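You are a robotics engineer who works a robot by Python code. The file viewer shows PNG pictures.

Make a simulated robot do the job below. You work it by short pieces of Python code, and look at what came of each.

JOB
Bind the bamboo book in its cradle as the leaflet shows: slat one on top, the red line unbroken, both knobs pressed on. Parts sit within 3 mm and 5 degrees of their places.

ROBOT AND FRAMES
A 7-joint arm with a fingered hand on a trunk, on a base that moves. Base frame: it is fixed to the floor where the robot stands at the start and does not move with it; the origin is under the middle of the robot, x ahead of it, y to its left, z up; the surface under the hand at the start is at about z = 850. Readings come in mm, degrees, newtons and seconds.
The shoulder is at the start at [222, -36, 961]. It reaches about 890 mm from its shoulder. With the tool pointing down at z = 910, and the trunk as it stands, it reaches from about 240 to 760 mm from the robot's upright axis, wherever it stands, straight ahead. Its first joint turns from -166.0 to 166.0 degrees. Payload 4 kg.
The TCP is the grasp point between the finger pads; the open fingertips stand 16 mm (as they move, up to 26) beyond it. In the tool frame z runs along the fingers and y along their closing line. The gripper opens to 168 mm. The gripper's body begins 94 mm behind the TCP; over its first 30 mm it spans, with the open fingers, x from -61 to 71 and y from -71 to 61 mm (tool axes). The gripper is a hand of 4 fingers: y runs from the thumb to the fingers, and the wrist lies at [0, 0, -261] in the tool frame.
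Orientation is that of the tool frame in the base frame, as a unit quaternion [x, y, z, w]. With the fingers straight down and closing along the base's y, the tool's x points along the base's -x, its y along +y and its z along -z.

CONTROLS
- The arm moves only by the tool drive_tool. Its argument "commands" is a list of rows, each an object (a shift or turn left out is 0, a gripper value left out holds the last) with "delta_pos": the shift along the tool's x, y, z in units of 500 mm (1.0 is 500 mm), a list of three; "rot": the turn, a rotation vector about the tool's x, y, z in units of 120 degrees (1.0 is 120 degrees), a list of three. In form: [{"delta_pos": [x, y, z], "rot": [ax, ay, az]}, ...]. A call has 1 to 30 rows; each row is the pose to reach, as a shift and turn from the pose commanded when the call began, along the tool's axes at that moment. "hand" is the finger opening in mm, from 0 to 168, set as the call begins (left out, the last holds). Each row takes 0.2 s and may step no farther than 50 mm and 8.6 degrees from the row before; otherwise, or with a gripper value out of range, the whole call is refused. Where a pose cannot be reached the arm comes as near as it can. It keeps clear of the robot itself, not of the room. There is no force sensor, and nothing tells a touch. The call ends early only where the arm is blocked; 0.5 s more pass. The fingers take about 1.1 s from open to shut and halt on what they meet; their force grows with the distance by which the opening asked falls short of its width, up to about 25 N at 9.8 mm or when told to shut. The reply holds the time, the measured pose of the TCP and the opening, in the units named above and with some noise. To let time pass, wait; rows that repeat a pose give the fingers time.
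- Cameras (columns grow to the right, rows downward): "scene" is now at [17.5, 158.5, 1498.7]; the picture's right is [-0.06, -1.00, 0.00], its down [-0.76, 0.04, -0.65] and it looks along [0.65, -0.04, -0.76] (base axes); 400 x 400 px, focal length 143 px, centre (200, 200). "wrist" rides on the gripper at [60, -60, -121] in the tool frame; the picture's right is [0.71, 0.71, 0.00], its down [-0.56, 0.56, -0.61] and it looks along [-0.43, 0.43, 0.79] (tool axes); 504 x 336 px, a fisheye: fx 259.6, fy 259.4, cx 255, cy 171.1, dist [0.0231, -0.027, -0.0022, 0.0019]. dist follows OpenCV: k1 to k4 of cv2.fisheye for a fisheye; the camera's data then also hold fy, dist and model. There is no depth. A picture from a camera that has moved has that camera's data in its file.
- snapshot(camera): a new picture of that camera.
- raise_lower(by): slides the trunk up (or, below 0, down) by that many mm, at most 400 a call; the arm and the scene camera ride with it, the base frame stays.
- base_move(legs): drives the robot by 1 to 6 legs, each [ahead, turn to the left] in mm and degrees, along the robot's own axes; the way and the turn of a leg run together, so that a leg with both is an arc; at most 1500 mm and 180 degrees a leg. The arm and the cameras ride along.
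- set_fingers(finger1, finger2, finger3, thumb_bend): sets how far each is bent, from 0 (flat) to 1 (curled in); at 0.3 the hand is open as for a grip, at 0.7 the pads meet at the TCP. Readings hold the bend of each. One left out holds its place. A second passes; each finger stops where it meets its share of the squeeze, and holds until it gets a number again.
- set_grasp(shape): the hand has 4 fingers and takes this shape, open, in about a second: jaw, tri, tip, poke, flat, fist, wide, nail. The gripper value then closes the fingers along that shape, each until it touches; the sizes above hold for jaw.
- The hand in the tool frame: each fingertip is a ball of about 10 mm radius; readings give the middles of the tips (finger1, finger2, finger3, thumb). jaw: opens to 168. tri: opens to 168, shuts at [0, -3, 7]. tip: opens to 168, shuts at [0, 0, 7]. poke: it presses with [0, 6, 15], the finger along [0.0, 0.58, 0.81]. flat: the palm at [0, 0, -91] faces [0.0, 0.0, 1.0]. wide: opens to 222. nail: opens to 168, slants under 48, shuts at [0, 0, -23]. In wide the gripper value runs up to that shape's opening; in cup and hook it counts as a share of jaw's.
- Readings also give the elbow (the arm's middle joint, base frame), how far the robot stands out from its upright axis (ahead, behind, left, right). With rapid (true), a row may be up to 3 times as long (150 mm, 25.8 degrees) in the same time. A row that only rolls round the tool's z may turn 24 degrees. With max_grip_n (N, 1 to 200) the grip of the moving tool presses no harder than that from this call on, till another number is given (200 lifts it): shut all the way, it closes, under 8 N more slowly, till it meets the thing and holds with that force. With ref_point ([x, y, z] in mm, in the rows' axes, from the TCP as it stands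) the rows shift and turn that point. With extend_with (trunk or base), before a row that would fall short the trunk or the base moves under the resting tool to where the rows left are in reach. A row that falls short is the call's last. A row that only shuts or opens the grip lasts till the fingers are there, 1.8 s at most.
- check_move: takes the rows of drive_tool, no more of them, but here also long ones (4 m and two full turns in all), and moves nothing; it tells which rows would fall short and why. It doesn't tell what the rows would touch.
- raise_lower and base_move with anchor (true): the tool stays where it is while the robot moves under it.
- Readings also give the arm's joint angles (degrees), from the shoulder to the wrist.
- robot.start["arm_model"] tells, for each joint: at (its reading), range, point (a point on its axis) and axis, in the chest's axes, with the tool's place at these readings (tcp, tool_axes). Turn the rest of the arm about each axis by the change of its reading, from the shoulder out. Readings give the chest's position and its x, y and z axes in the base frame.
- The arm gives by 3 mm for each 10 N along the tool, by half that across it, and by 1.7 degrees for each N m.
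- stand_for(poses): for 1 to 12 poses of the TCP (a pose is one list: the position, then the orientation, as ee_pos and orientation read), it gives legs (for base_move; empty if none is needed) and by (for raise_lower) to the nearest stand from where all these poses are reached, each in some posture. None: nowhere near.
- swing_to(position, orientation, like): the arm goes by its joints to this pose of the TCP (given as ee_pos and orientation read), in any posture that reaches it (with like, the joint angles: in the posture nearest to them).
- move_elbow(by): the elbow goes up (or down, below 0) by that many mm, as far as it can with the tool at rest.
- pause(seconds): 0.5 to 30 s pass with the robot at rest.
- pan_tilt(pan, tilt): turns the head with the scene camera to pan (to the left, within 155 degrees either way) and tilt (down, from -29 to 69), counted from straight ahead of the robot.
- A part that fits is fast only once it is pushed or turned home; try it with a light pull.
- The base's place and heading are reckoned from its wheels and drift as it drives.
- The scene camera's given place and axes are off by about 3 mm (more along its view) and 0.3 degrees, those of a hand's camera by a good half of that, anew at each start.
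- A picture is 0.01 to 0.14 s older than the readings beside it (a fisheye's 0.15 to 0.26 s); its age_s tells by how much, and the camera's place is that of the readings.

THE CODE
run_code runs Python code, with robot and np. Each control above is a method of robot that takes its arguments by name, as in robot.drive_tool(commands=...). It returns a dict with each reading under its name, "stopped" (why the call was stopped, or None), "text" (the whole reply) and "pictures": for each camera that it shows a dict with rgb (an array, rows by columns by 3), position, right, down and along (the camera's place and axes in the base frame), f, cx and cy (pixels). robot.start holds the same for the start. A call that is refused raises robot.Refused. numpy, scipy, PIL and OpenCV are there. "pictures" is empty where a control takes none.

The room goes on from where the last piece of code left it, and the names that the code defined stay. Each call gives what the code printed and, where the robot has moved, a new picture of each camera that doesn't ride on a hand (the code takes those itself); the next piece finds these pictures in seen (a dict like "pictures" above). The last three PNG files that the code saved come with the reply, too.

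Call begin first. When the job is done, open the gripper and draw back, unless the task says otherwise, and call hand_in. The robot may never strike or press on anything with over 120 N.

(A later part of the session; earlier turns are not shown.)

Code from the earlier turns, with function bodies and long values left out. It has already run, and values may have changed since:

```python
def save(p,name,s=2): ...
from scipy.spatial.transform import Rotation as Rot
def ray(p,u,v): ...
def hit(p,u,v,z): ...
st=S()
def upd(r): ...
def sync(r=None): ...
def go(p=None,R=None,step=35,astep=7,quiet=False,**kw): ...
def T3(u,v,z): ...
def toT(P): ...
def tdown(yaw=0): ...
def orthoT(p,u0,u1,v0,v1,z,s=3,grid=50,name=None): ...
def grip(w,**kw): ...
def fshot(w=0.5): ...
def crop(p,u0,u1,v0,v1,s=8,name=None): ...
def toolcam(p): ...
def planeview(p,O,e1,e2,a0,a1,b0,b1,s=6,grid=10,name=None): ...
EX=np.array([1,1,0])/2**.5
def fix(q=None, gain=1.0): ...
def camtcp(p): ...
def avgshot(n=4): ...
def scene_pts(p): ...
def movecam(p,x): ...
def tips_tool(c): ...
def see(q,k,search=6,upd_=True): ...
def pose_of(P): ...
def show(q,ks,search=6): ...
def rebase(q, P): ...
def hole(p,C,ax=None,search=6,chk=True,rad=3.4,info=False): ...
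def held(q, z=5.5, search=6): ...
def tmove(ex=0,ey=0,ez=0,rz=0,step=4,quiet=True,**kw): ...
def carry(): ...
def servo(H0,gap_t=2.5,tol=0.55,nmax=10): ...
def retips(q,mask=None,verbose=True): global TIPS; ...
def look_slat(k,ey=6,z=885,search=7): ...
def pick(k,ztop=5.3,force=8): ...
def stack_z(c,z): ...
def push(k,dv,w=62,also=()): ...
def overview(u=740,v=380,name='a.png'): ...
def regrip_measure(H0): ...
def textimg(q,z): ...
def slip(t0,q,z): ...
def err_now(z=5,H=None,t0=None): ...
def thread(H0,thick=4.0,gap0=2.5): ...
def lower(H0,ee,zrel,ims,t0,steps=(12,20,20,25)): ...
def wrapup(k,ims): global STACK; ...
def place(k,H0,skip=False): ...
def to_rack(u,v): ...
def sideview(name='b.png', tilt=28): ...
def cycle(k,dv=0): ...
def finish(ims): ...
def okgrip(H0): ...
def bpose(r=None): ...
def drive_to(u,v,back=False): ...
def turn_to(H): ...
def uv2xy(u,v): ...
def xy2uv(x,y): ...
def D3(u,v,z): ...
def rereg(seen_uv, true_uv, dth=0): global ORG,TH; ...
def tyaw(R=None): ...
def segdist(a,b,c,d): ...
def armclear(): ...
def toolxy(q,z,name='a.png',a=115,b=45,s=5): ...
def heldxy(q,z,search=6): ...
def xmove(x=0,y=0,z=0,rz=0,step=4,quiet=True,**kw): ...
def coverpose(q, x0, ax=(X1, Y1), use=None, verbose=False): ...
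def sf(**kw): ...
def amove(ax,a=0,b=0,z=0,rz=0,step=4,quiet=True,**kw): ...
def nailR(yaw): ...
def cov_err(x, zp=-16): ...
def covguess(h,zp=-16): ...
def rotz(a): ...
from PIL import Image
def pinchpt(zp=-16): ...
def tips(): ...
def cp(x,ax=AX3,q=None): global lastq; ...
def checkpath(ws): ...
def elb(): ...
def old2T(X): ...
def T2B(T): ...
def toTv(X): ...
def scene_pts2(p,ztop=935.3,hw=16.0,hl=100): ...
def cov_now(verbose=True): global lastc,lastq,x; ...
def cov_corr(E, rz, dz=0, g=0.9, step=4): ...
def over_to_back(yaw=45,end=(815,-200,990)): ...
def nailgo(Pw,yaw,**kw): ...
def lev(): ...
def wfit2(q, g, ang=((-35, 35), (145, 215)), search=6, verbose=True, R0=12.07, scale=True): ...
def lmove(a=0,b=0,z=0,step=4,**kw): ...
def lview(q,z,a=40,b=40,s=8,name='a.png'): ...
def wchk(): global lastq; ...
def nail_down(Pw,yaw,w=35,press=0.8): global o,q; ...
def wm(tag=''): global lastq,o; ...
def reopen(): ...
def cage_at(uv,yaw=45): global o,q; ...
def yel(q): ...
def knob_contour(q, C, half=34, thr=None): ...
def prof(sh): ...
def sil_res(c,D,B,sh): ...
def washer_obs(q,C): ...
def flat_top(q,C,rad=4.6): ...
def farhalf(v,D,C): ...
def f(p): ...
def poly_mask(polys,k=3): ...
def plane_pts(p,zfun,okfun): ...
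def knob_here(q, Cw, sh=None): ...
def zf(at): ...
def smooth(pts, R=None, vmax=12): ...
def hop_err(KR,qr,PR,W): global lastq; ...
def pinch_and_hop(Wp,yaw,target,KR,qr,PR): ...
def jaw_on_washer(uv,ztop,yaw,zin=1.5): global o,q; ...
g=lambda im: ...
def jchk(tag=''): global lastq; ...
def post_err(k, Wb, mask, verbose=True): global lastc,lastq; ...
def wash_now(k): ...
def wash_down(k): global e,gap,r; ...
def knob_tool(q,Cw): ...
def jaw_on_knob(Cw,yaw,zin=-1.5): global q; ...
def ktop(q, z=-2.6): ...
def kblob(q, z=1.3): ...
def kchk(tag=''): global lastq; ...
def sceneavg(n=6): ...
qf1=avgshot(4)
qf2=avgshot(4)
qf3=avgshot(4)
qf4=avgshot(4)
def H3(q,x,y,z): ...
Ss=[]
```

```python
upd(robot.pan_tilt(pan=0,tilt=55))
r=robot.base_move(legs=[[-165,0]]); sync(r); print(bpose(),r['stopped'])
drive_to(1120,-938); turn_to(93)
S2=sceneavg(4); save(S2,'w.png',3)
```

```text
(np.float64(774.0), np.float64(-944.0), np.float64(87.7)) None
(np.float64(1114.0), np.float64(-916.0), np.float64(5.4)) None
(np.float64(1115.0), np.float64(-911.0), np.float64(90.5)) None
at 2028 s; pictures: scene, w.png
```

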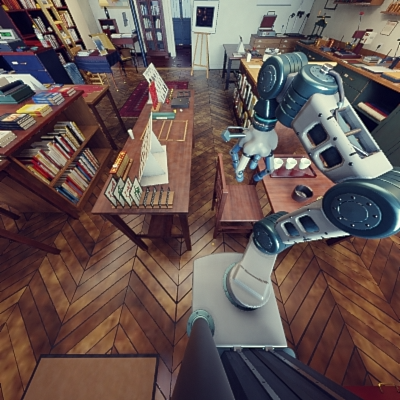

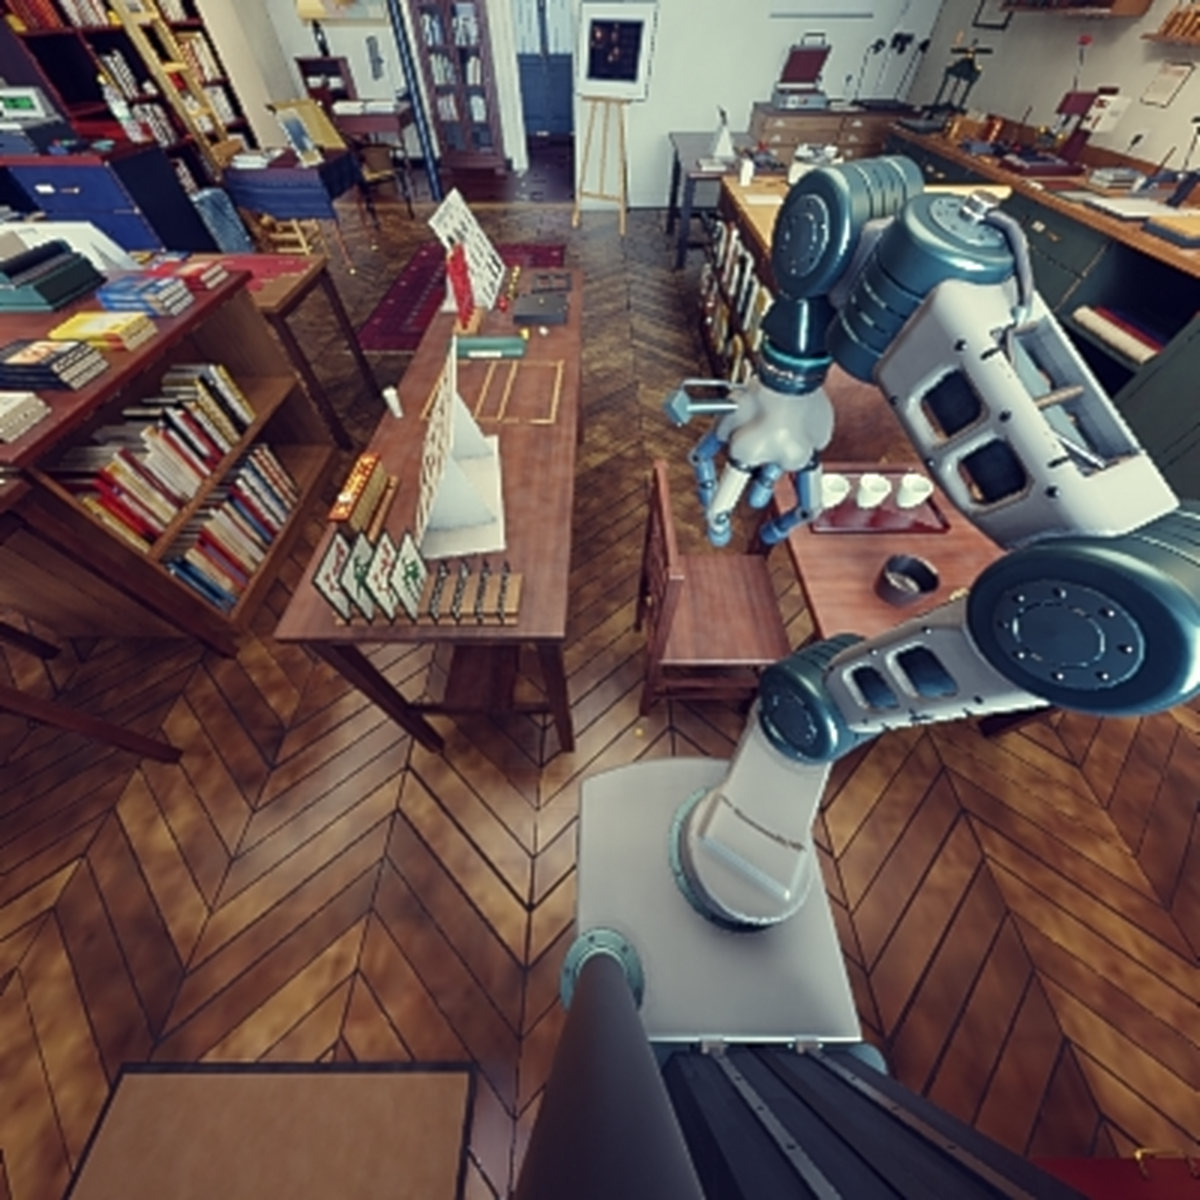

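```python
print('knob',H3(S2,639,732,10),'leg',H3(S2,646,712,0),'table corner',H3(S2,563,638,849),'table leg',H3(S2,567,750,0),'chair top',H3(S2,677,577,830))
print(toT(st.p),tyaw(),elb(),st.r['stands out'])
r=robot.raise_lower(by=-300); sync(r); print(toT(st.p),r['stopped'])
r=robot.raise_lower(by=-280); sync(r); print(toT(st.p),r['stopped'],r['trunk travel left (down, up)'],elb())
S3=sceneavg(4); save(S3,'w.png',3)
```

```text
knob [1084.98 -400.05   10.  ] leg [1115.51 -321.05    0.  ] table corner [ 875.26 -493.6   849.  ] table leg [ 825.92 -463.09    0.  ] chair top [1110.47 -329.62  830.  ]
[1112.44 -521.58 1201.1 ] -42.063015915056866 [1227. -768. 1363.] [460.0, 258.0, 267.0, 267.0]
[1112.23 -523.32  900.9 ] None
[1113.08 -523.38  622.2 ] None [-10.0, 580.0] [1227. -767.  787.]
at 2036 s; pictures: scene, w.png
```

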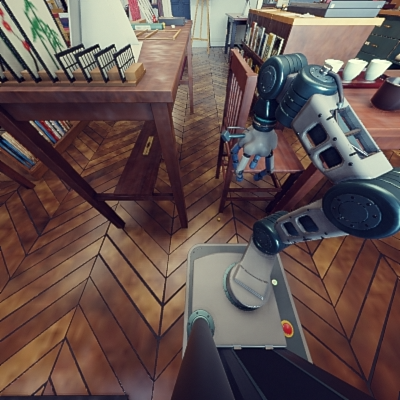

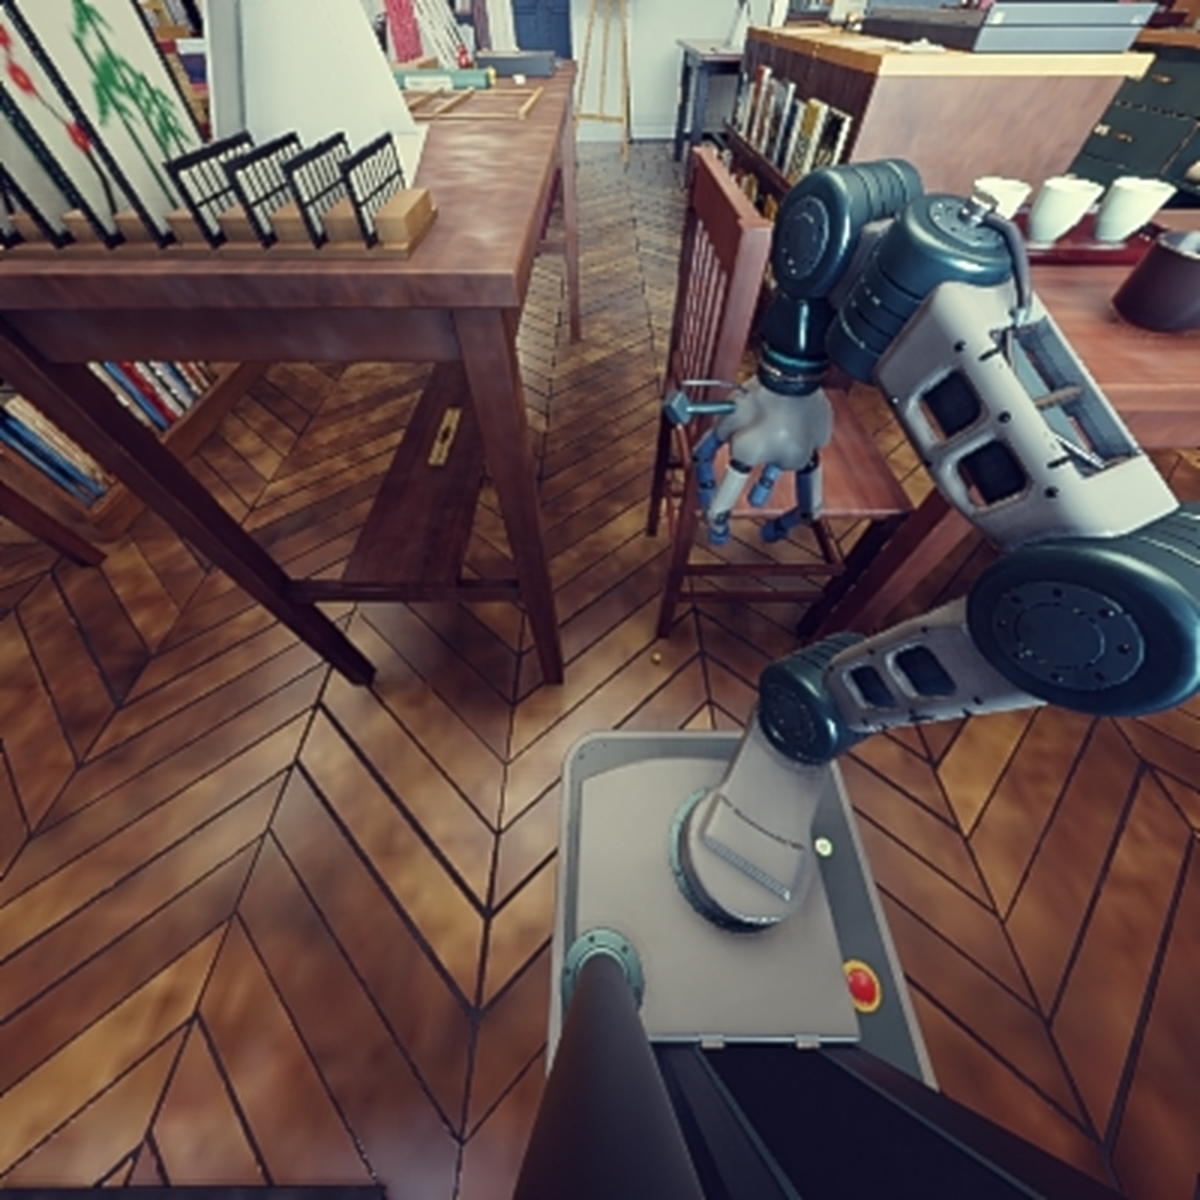

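```python
print('knob',H3(S3,657,658,10),'leg',H3(S3,662,637,0))
W=[(T3(1090,-505,400),tdown(45)),(T3(1075,-480,160),tdown(45)),(T3(1080,-440,20),tdown(45))]
checkpath(W)
go(*W[0],step=22,astep=7,quiet=True); print(elb(),st.r['joint angles'])
go(*W[1],step=22,quiet=True); print(elb(),st.r['joint angles'])
grip(110); q=avgshot(3); fix(q); save(q,'w.png',3)
```

```text
knob [1088.51 -399.7    10.  ] leg [1107.35 -332.62    0.  ]
every row is in reach
fingertips at the last pose, as now bent (base frame): [[945.0, -740.0, 13.0], [961.0, -687.0, 13.0], [1015.0, -702.0, 13.0], [999.0, -756.0, 12.0]]
[1221. -729.  790.] [41.6, -71.6, -7.0, 130.9, -0.1, 56.3, -14.6]
[1111. -547.  697.] [37.7, -67.2, 42.1, 129.0, -0.1, 8.9, -15.0]
at 2043 s; pictures: scene, w.png
```

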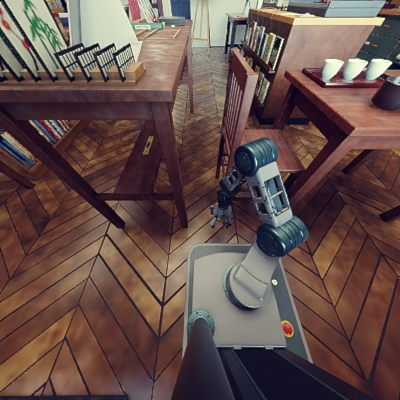

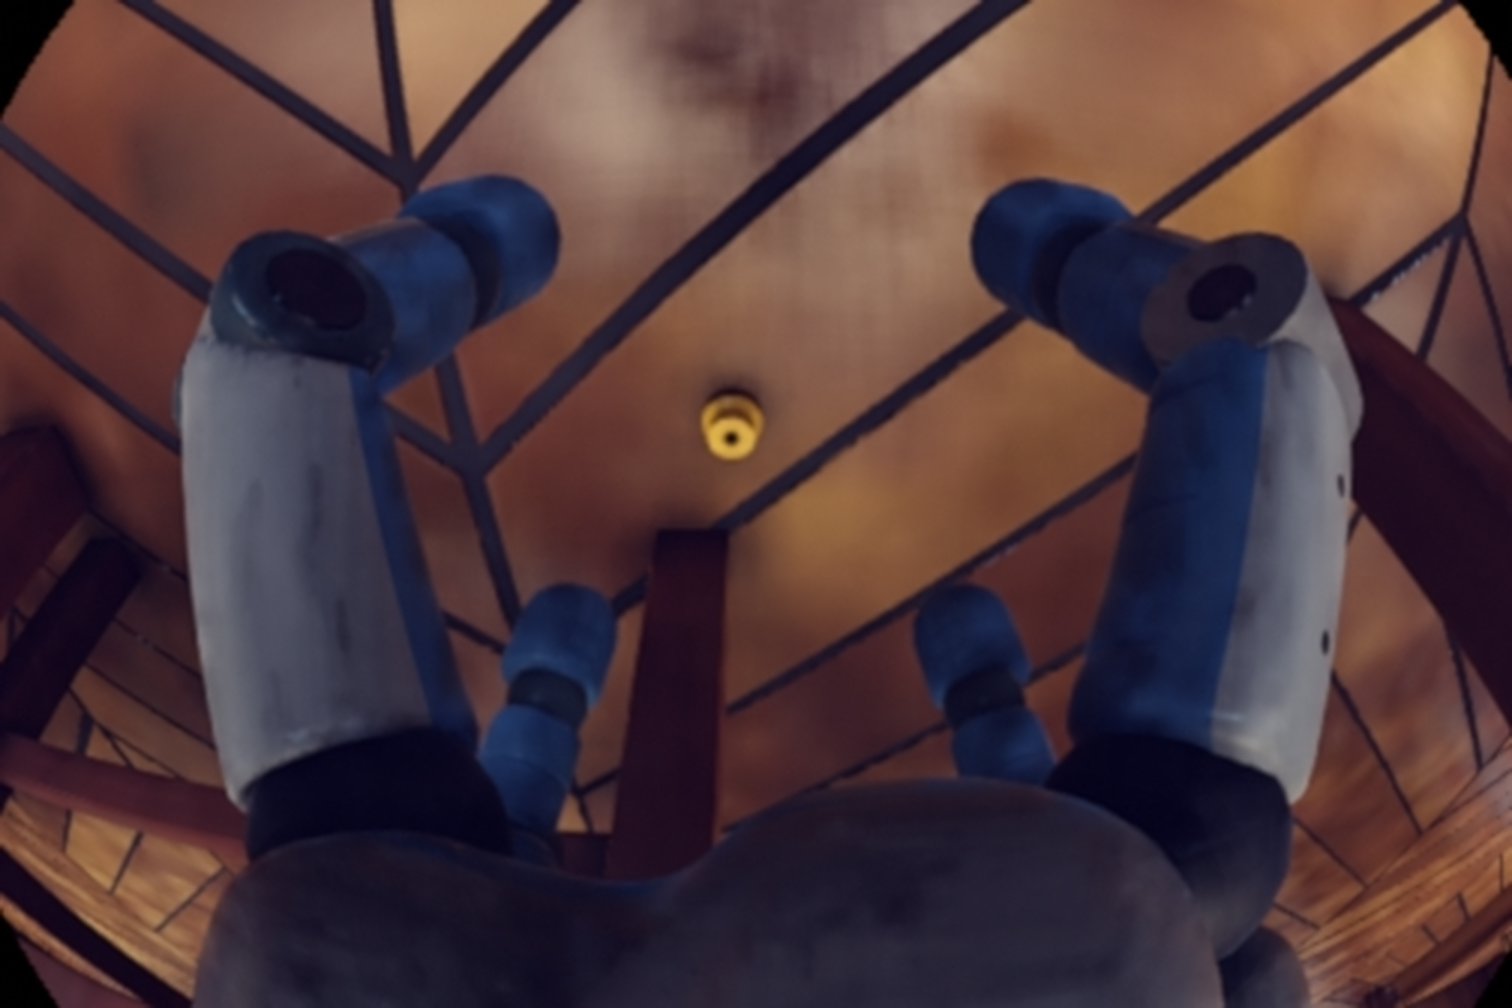

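```python
print('bore',H3(q,732,437,25.4),'leg foot',H3(q,657,531,0),H3(q,727,531,0),'leg up',[toT(q['position']+ray(q,x/3,y/3)*((T3(0,-338,0)-q['position'])@D3(0,1,0))/(ray(q,x/3,y/3)@D3(0,1,0))) for x,y in((608,870),(714,850))])
def leanR(yaw,a,ax=None):
    # a>0: the hand's top leans toward the camera's side (-EY)
    return tdown(yaw)*Rot.from_rotvec(np.radians(a)*(EX if ax is None else ax))
for a in (12,-12): print(a,toT(leanR(28,a).apply([0,0,-100]))-toT(np.zeros(3)))
```

```text
bore [1084.87 -404.42   25.4 ] leg foot [1122.17 -337.55    0.  ] [1089.71 -337.56    0.  ] leg up [array([1121.18, -338.  ,  169.81]), array([1088.23, -338.  ,  161.24])]
12 [ 6.08 19.88 97.81]
-12 [ -6.08 -19.88  97.81]
at 2043 s; pictures: none, as the robot has not moved
```

```python
def bore(q,C):
    h=hole(q,C,search=5,chk=False,rad=2.8); return None if h is None else hit(q,h[0],h[1],C[2])
RL=leanR(31,-12); tipc=lambda: st.p+st.R.apply([0,0,6.5])
def gotip(P,R,**kw): return go(P-R.apply([0,0,6.5]),R,quiet=True,**kw)
grip(44); KB=T3(1085,-404.4,25.4)
gotip(T3(1078,-435,90),RL,step=12,astep=4); q=fshot(); fix(q,0.7); KB=bore(q,KB); print(toT(KB),elb())
gotip(KB+[0,0,25]+D3(-1,-3,0),RL,step=8); q=avgshot(3); KB=bore(q,KB); print(toT(KB),elb(),toT(q['tcp']),toT(st.p)); save(q,'w.png',3)
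t=toT(KB); orthoT(q,t[0]-25,t[0]+25,t[1]-30,t[1]+20,25.4,s=14,grid=5,name='a.png')
```

```text
[1084.28 -405.49   25.4 ] [1074. -521.  643.]
[1084.4  -403.54   25.4 ] [1081. -492.  601.] [1086.52 -409.43   57.5 ] [1082.96 -409.8    56.76]
at 2049 s; pictures: scene, w.png, a.png
```

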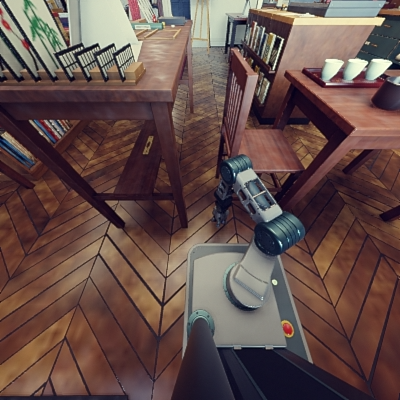

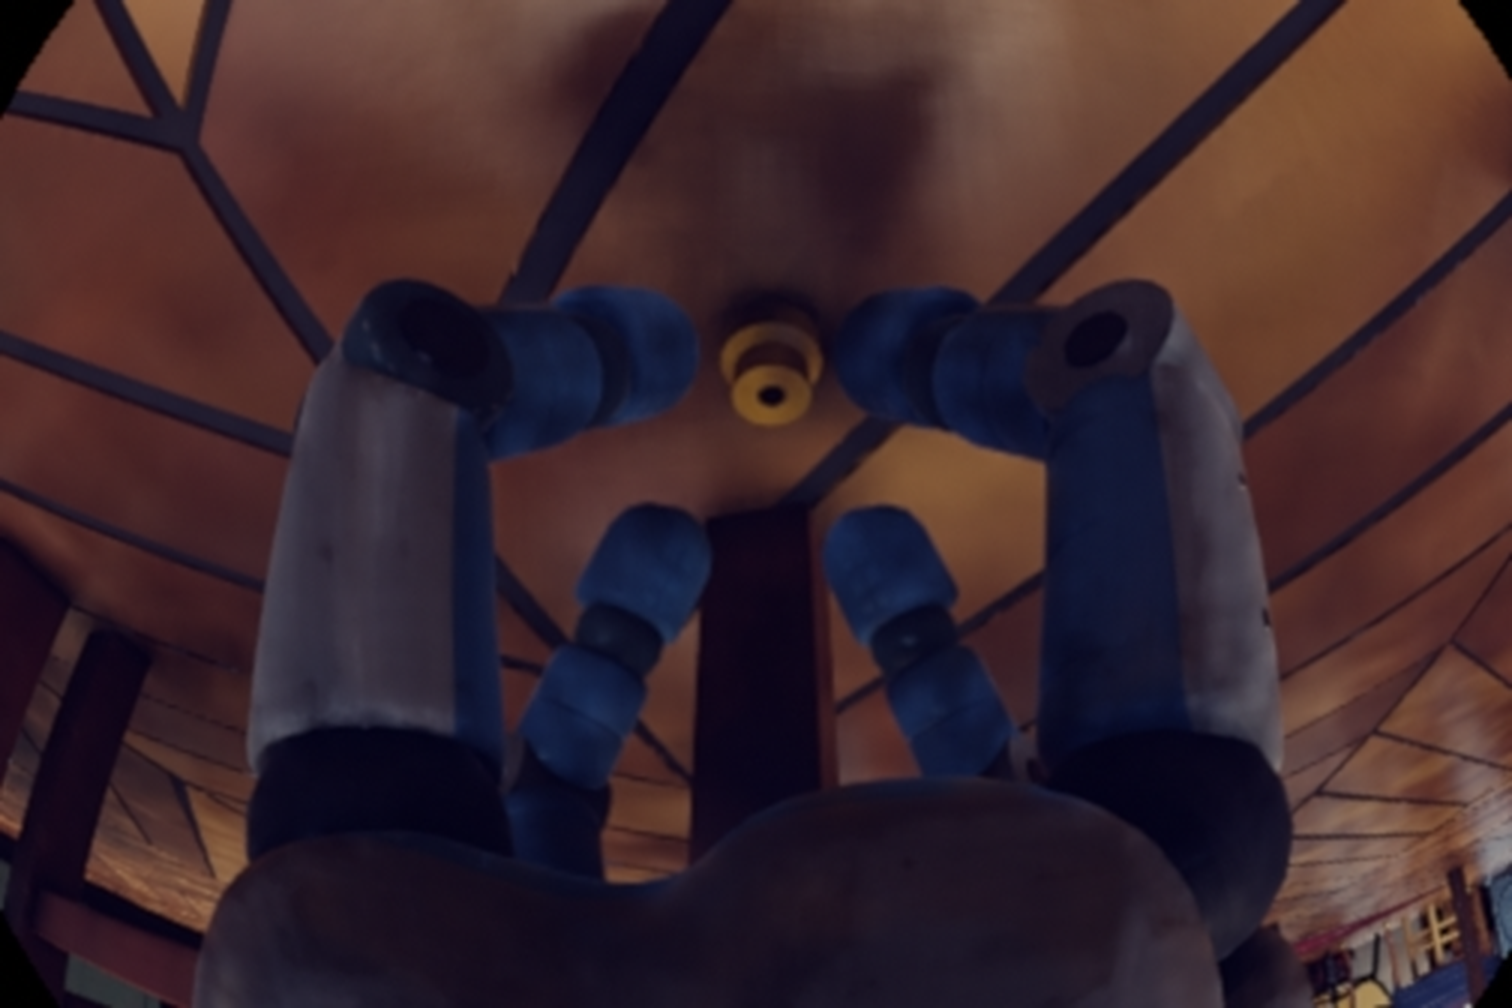

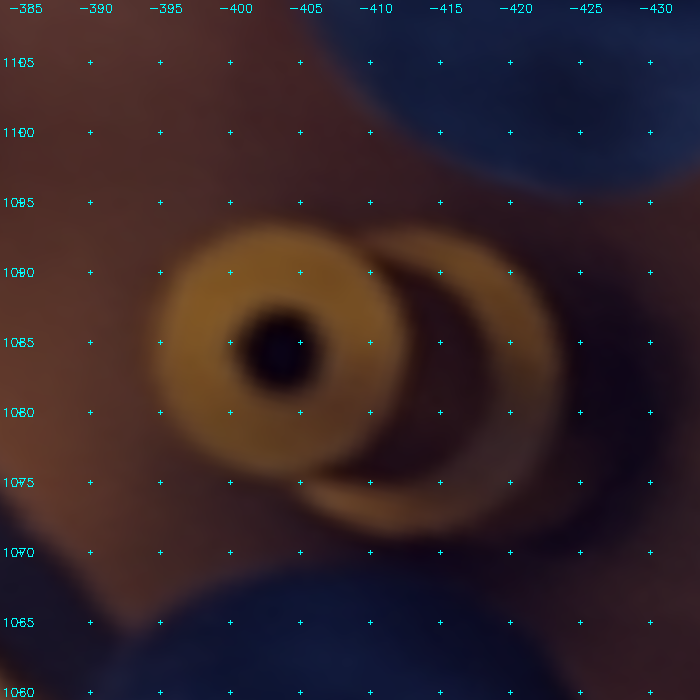

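```python
def rel(q,P): return P-(camtcp(q)+q['R'].apply([0,0,6.5]))
for h in (32,19,19):
    d=rel(q,KB)+[0,0,h-25.4]; go(st.p+d,step=4,quiet=True); q=fshot(); KB=bore(q,KB); print(rel(q,KB),toT(KB))
tips(); grip(23,max_grip_n=10); upd(robot.pause(seconds=0.7)); tips(); go(st.p+[0,0,-3],quiet=True); q=fshot(); ims=[crop(q,205,305,100,200,s=4)]
for k in range(3):
    go(st.p+D3(-3,-37,0),step=5,quiet=True); q=fshot(); ims.append(crop(q,205,305,100,200,s=4)); tips()
Image.fromarray(g(np.hstack(ims))).save('a.png'); print(toT(st.p))
```

```text
[ 0.08 -0.34 -5.55] [1083.91 -405.37   25.4 ]
[0.   0.18 7.25] [1083.77 -405.5    25.4 ]
[-0.03  0.23  7.15] [1083.72 -405.45   25.4 ]
  w 43.6 bend [0.6, 0.6, 0.6, 0.6] [[30.2, 0.0, 6.2], [-0.4, 31.0, 7.0], [-30.7, -0.2, 6.5], [0.0, -32.2, 6.5]] dz meas-cmd -1.7
  w 24.1 bend [0.65, 0.64, 0.65, 0.64] [[21.0, 0.3, 6.7], [0.5, 21.2, 7.6], [-21.0, 0.0, 7.6], [0.3, -21.0, 6.5]] dz meas-cmd -1.7
  w 24.8 bend [0.65, 0.65, 0.64, 0.64] [[21.0, 0.3, 6.7], [0.1, 21.2, 5.9], [-21.0, 0.0, 7.6], [0.3, -21.0, 6.5]] dz meas-cmd 2.5
  w 24.8 bend [0.65, 0.64, 0.64, 0.64] [[21.0, 0.3, 6.7], [0.4, 20.6, 6.8], [-20.5, 0.9, 5.9], [0.3, -21.0, 6.5]] dz meas-cmd 0.4
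  w 24.3 bend [0.65, 0.64, 0.64, 0.64] [[21.0, 0.3, 6.7], [0.4, 20.6, 6.8], [-21.1, -0.5, 6.3], [0.3, -21.0, 6.5]] dz meas-cmd 0.4
[1073.71 -516.58   23.01]
at 2064 s; pictures: scene, a.png
```

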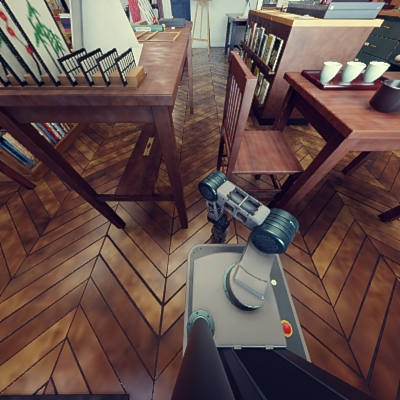

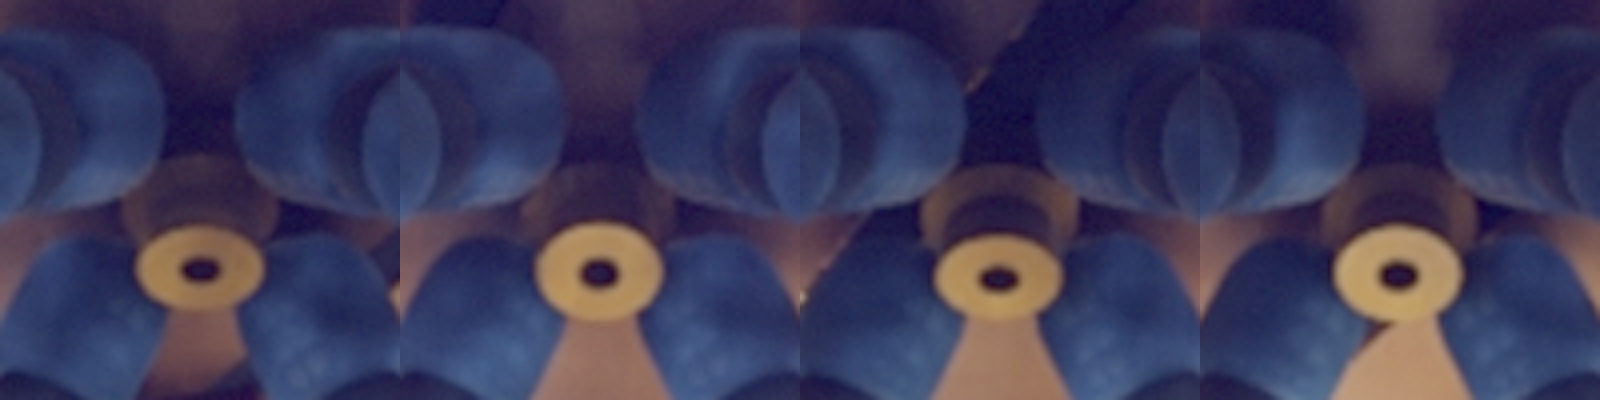

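```python
grip(46,max_grip_n=20); upd(robot.pause(seconds=0.6)); go(st.p+[0,0,45],step=8,quiet=True)
go(T3(1075,-500,170),tdown(45),step=15,astep=5,quiet=True)
r=robot.base_move(legs=[[-110,0]]); sync(r); print(bpose(),r['stopped'])
go(T3(1075,-520,170),tdown(45),step=15,quiet=True); q=avgshot(2); fix(q); save(q,'b.png',2)
grip(168,max_grip_n=200)
for b in (0.7,0.8,0.9,1.0):
    sf(finger1=b); upd(robot.pause(seconds=0.7)); print('   ',st.r['fingertips'][0])
q=fshot(); save(q,'w.png',2)
upd(robot.set_grasp(shape='poke')); tips(); q=fshot(); save(q,'a.png',2)
upd(robot.set_grasp(shape='tri')); tips(); grip(24); tips()
upd(robot.set_grasp(shape='tip')); tips(); grip(24); tips()
```

```text
(np.float64(1115.0), np.float64(-1027.0), np.float64(90.5)) None
{'finger1': 0.7} fingers 90.8 [0.5, 0.3, 0.3, 0.3] [[48.6, -0.3, 12.7], [0.1, 92.7, 7.3], [-94.0, 0.5, 6.2], [-0.1, -94.7, 6.7]]
    [27.0, -0.1, 11.7]
{'finger1': 0.8} fingers 80.0 [0.79, 0.3, 0.3, 0.3] [[-6.8, 0.1, -7.7], [0.1, 92.7, 7.3], [-94.0, 0.5, 6.2], [-0.1, -94.7, 6.7]]
    [-8.5, 0.2, -8.7]
{'finger1': 0.9} fingers 86.5 [0.89, 0.3, 0.3, 0.3] [[-19.8, 0.3, -27.9], [0.1, 92.7, 7.3], [-94.0, 0.5, 6.2], [-0.1, -94.7, 6.7]]
    [-20.0, 0.5, -30.2]
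{'finger1': 1.0} fingers 97.3 [0.99, 0.3, 0.3, 0.3] [[-23.5, -0.2, -50.3], [0.1, 92.7, 7.3], [-94.0, 0.5, 6.2], [-0.1, -94.7, 6.7]]
    [-23.6, 0.7, -53.1]
  w 0.1 bend [0.73, 0.73, 0.72, 0.7] [[18.9, 0.2, -22.5], [-0.7, 19.8, -23.6], [-19.1, -0.1, -21.7], [0.5, 0.4, 7.6]] dz meas-cmd -0.2
  w 166.1 bend [0.32, 0.31, 0.31, 0.3] [[90.6, -0.2, 8.0], [0.2, 91.1, 7.0], [-91.3, -0.4, 6.3], [-0.5, -89.8, 8.6]] dz meas-cmd -0.3
  w 23.7 bend [0.64, 0.64, 0.65, 0.64] [[20.3, 0.1, 6.9], [-0.7, 21.4, 5.8], [-21.3, -0.5, 7.5], [-0.1, -21.0, 7.1]] dz meas-cmd -0.3
  w 166.7 bend [0.13, 0.31, 0.12, 0.3] [[114.8, -0.6, -4.5], [-0.7, 92.0, 6.6], [-114.8, 0.5, -4.7], [0.0, -91.5, 6.9]] dz meas-cmd -0.3
  w 25.1 bend [0.05, 0.65, 0.05, 0.64] [[124.0, 0.0, -11.9], [-0.4, 19.9, 4.8], [-123.5, -0.3, -12.0], [-0.1, -19.4, 5.8]] dz meas-cmd -0.3
at 2092 s; pictures: scene, b.png, w.png, a.png
```

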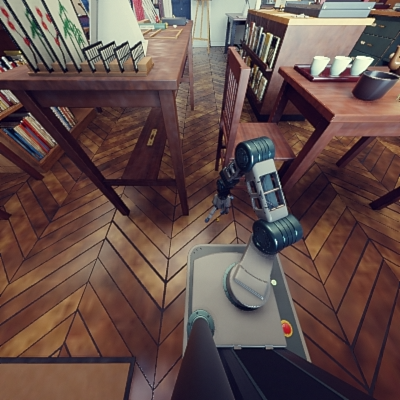

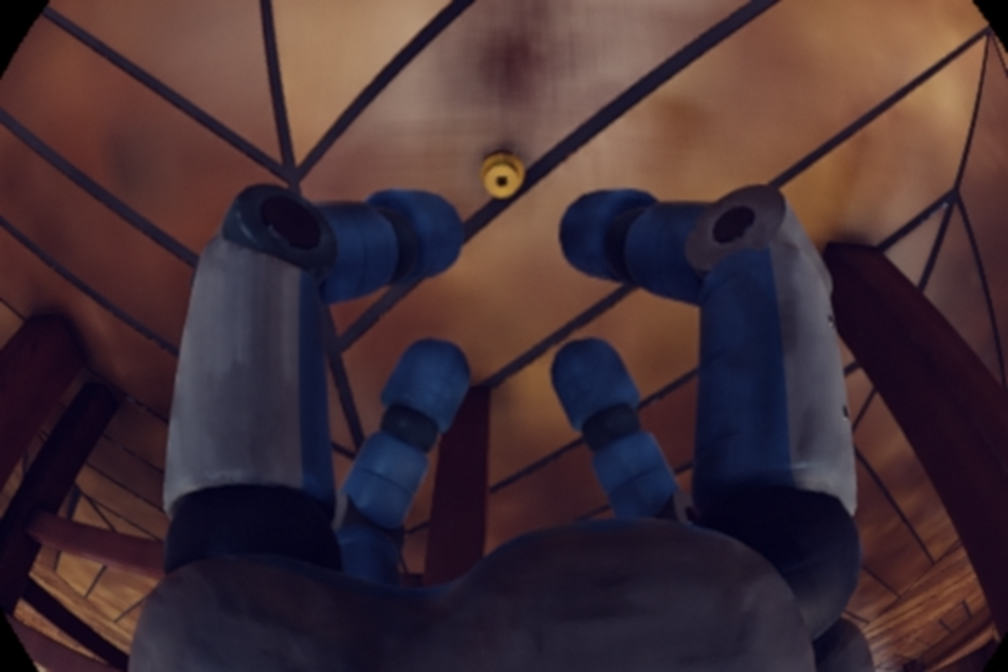

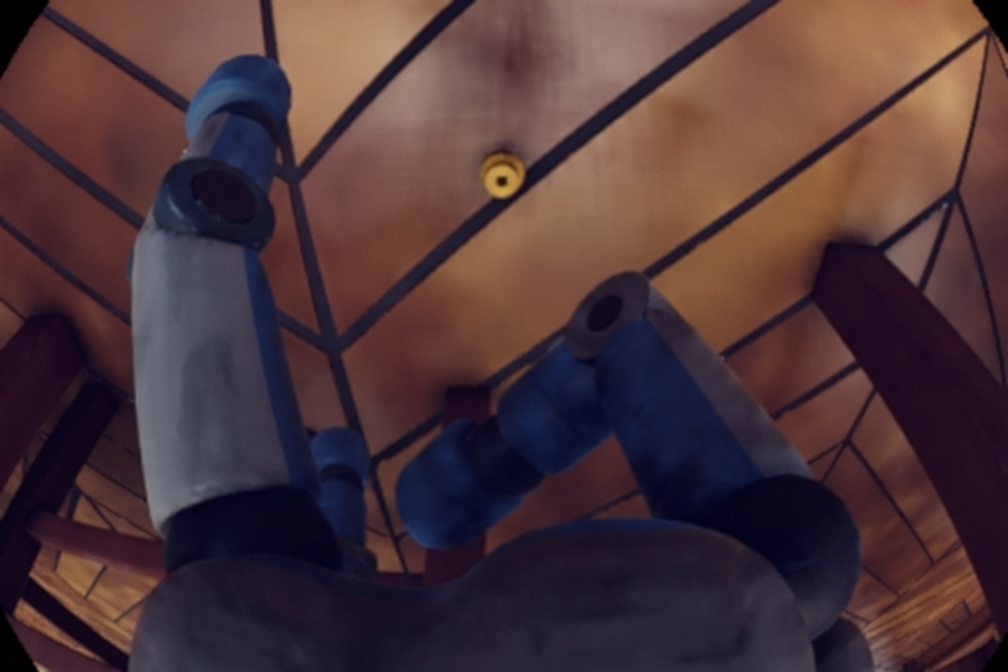

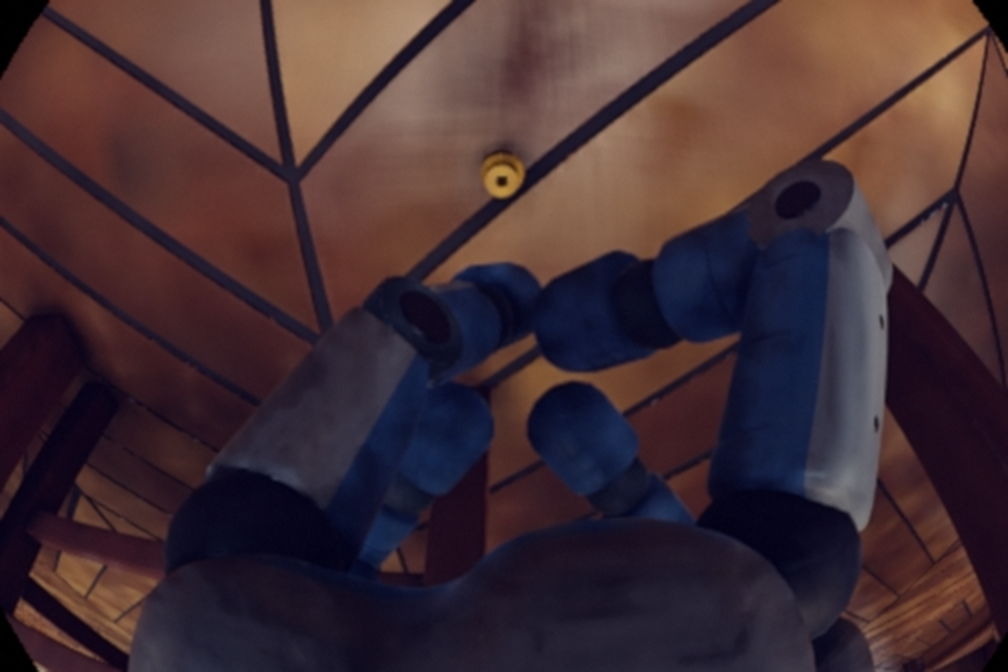

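```python
upd(robot.set_grasp(shape='jaw')); grip(44,max_grip_n=20)
KB=T3(1074,-512,25.4); gotip(KB+[0,0,40],tdown(45),step=14); q=fshot(); fix(q,0.7); KB=bore(q,KB); print(toT(KB))
for h in (34,15.5):
    go(st.p+rel(q,KB)+[0,0,h-25.4],step=5,quiet=True); q=fshot(); KB=bore(q,KB); print(rel(q,KB),toT(KB))
grip(23,max_grip_n=10); upd(robot.pause(seconds=0.7)); go(st.p+[0,0,-2],quiet=True); tips(); ims=[]
d=T3(1160,-545,0)-KB; d[2]=0
for k in range(3):
    go(st.p+d/3,step=5,quiet=True); q=fshot(); ims.append(crop(q,205,305,100,200,s=4))
grip(46,max_grip_n=20); upd(robot.pause(seconds=0.6)); go(st.p+[0,0,40],step=8,quiet=True)
q=avgshot(2); KB=bore(q,T3(1157,-544,25.4)); print(toT(KB),elb()); ims.append(crop(q,205,305,80,180,s=4))
Image.fromarray(g(np.hstack(ims))).save('a.png')
```

```text
[1078.17 -510.49   25.4 ]
[ -0.16   0.17 -10.52] [1078.88 -509.17   25.4 ]
[ 0.1  -0.26  9.28] [1077.53 -509.7    25.4 ]
  w 22.5 bend [0.65, 0.65, 0.64, 0.65] [[21.4, -0.2, 7.1], [0.0, 21.0, 7.4], [-21.3, 0.8, 6.7], [-0.5, -21.2, 6.5]] dz meas-cmd 2.0
[1157.38 -546.89   25.4 ] [1167. -582.  609.]
at 2114 s; pictures: scene, a.png
```

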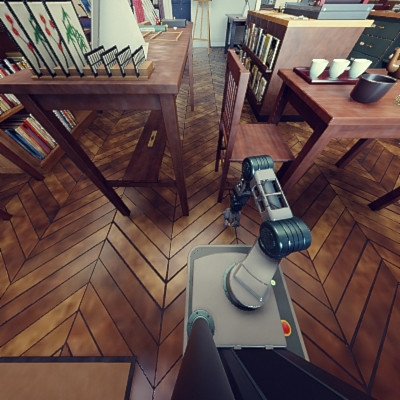

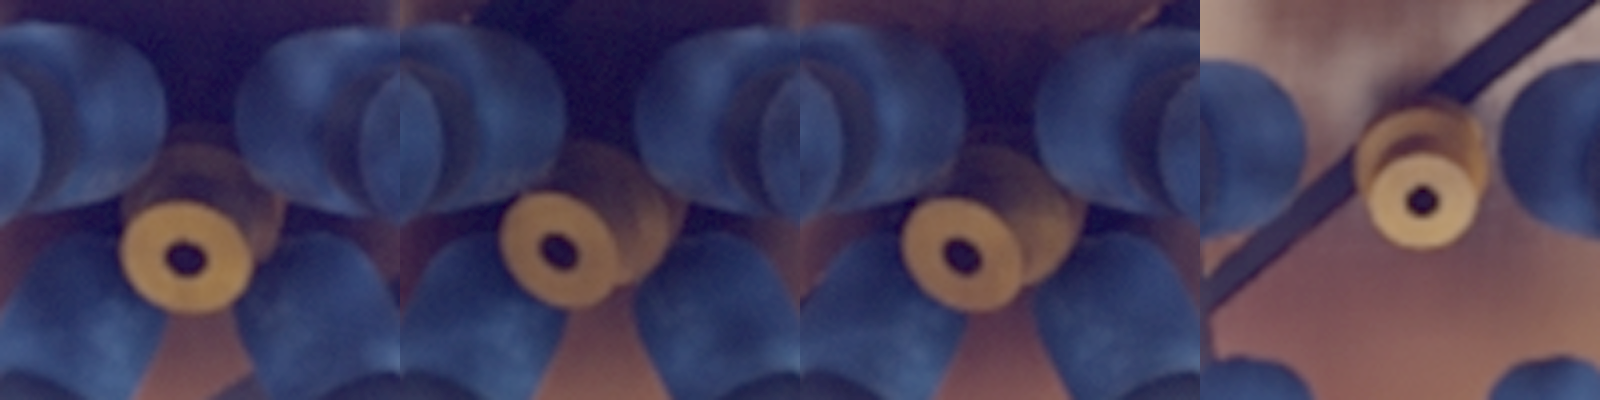

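```python
d=rel(q,KB); go(st.p+np.r_[d[:2],0]+D3(-38,0,0),step=8,quiet=True); grip(9,max_grip_n=20)
q=fshot(); KB=bore(q,KB); d=rel(q,KB); print(d)
go(st.p+d+D3(-36,0,-2.0),step=5,quiet=True); q=fshot(); ims=[crop(q,150,310,95,200,s=3)]
go(st.p+D3(13,0,0),step=4,quiet=True)
for k in range(5):
    go(st.p+D3(5,0,0),step=1.5,quiet=True); q=fshot(); ims.append(crop(q,150,310,95,200,s=3))
Image.fromarray(g(np.vstack([np.hstack(ims[:3]),np.hstack(ims[3:])]))).save('a.png'); tips()
```

```text
[ 35.98 -15.62 -29.42]
  w 8.5 bend [0.68, 0.68, 0.68, 0.68] [[14.4, 0.2, 7.1], [-0.2, 14.5, 7.1], [-14.0, 0.0, 7.2], [-0.2, -14.0, 6.9]] dz meas-cmd 3.4
at 2129 s; pictures: scene, a.png
```

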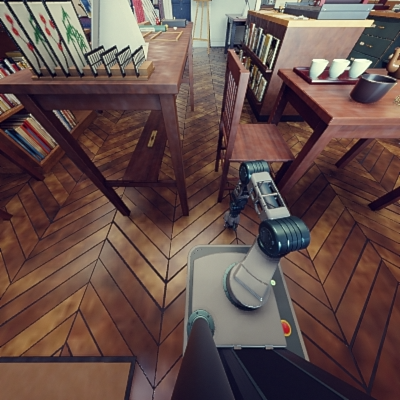

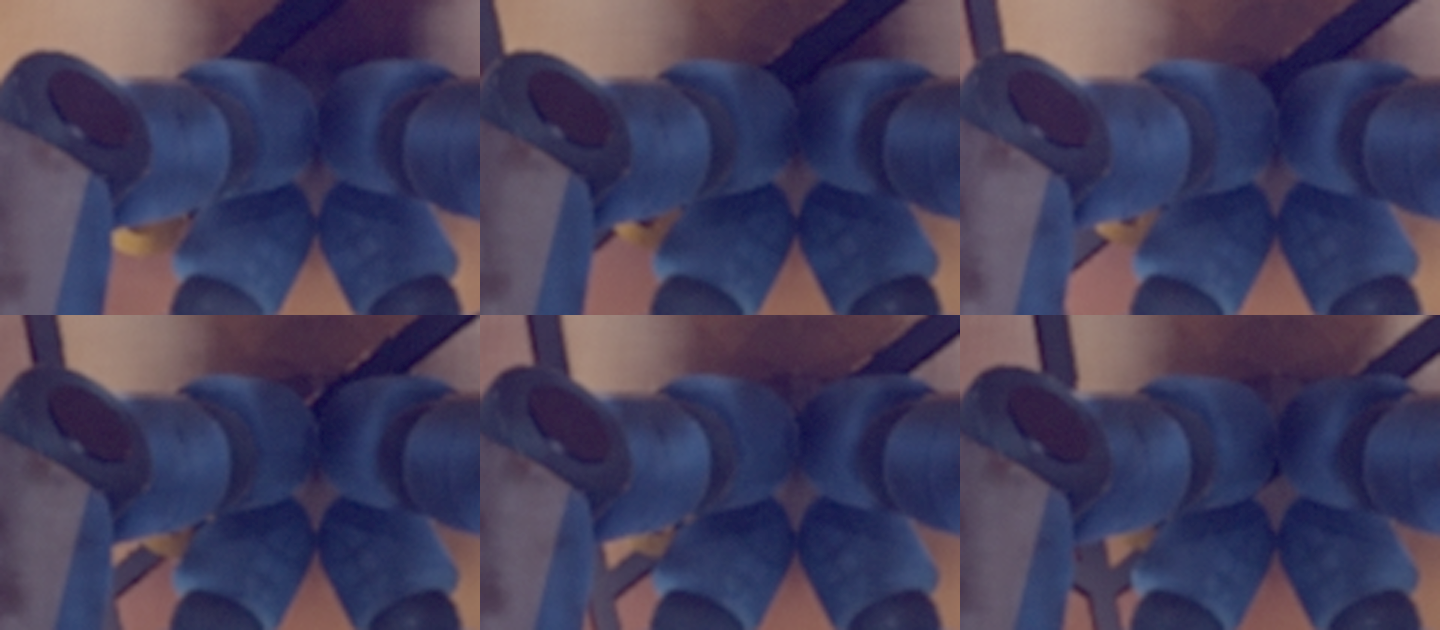

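```python
go(st.p+D3(-15,0,0),step=5,quiet=True); go(st.p+[0,0,45],step=10,quiet=True); grip(110); go(st.p+D3(40,0,0),step=10,quiet=True)
q=avgshot(3); Image.fromarray(g(q['rgb'])).resize((1512,1008),Image.LANCZOS).save('w.png'); print(toT(st.p))
```

```text
[1185.35 -553.1    72.06]
at 2134 s; pictures: scene, w.png
```

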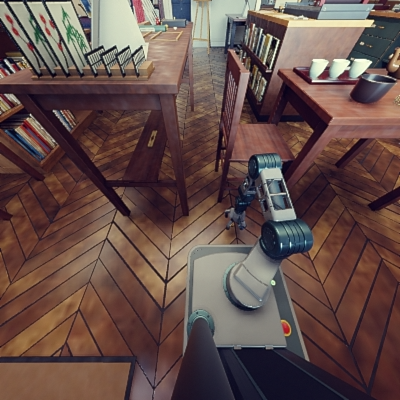

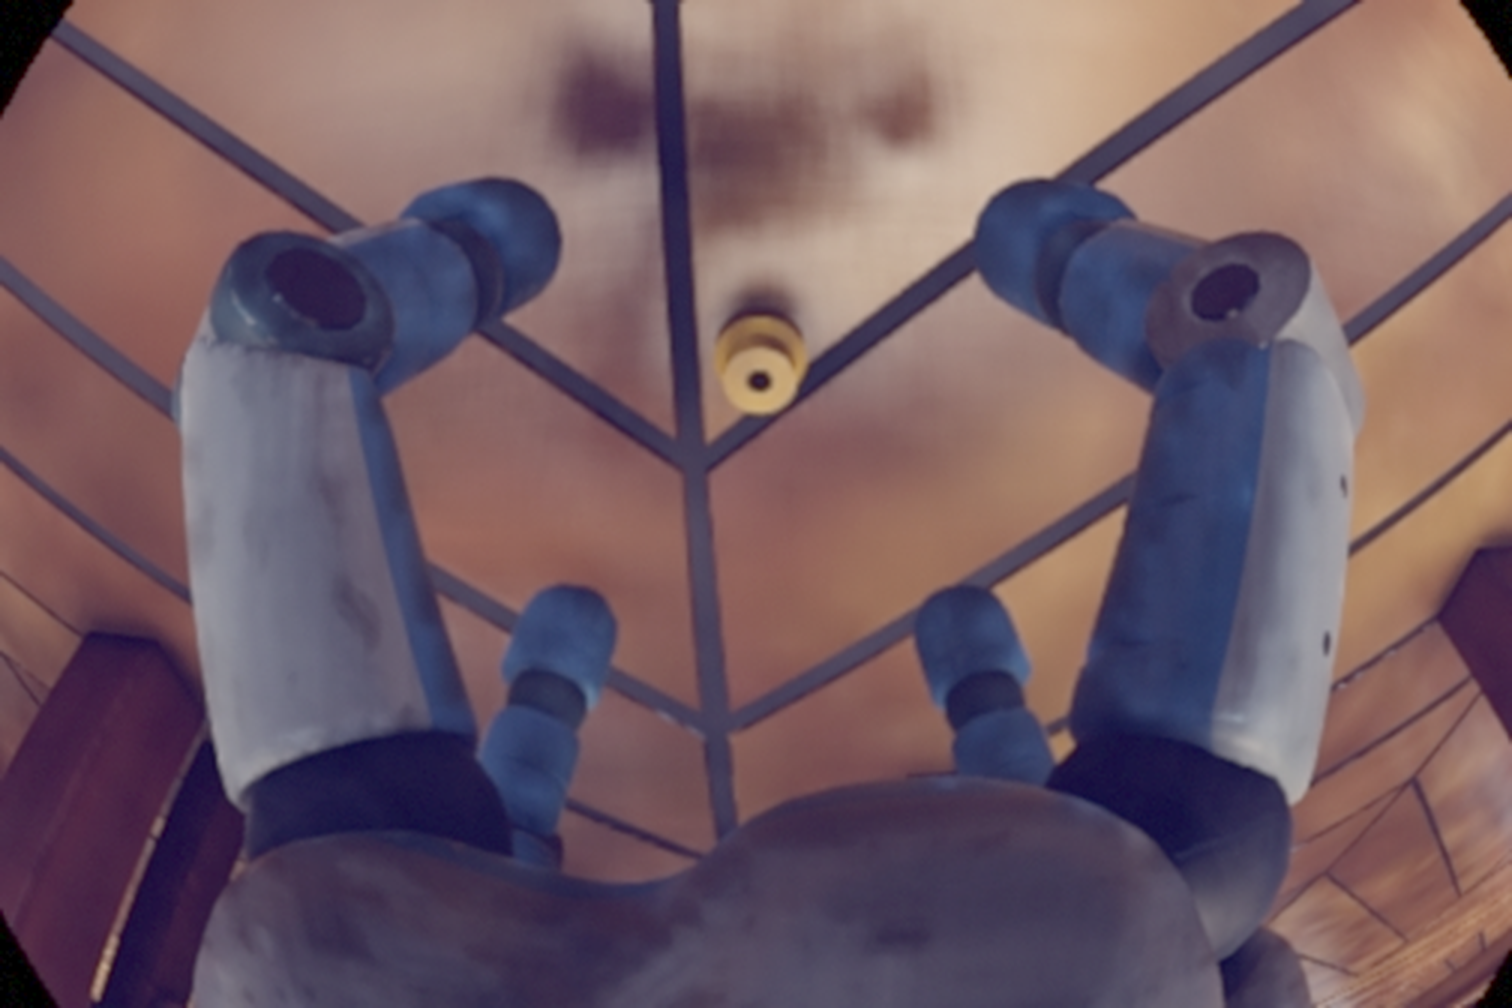

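```python
KB=bore(q,T3(1187,-548,25.4)); print(toT(KB))
go(T3(1187,-548,110),tdown(0),step=12,astep=6,quiet=True)
def tuck(b=0.56):
    upd(robot.set_grasp(shape='poke')); grip(0,max_grip_n=200) if False else None
    sf(finger2=b,thumb_bend=b); upd(robot.pause(seconds=1)); tips()
grip(110,max_grip_n=200); tuck()
q=avgshot(2); Image.fromarray(g(q['rgb'])).resize((1512,1008),Image.LANCZOS).save('w.png')
tc=toolcam(q); planeview(dict(tc,rgb=g(q['rgb'])),[0,-11,0],[1,0,0],[0,0,1],-10,110,-110,20,s=6,name='a.png')
```

```text
[1186.28 -549.15   25.4 ]
{'finger2': 0.56, 'thumb_bend': 0.56} fingers 34.6 [0.73, 0.72, 0.73, 0.59] [[21.6, 0.5, -27.1], [0.2, 17.6, -15.1], [-21.0, 0.4, -25.4], [-0.2, -30.5, 6.4]]
  w 40.6 bend [0.73, 0.65, 0.73, 0.56] [[21.6, 0.5, -27.1], [-0.5, 26.0, -2.6], [-21.0, 0.4, -25.4], [-0.3, -39.0, 5.7]] dz meas-cmd 1.0
at 2141 s; pictures: scene, w.png, a.png
```

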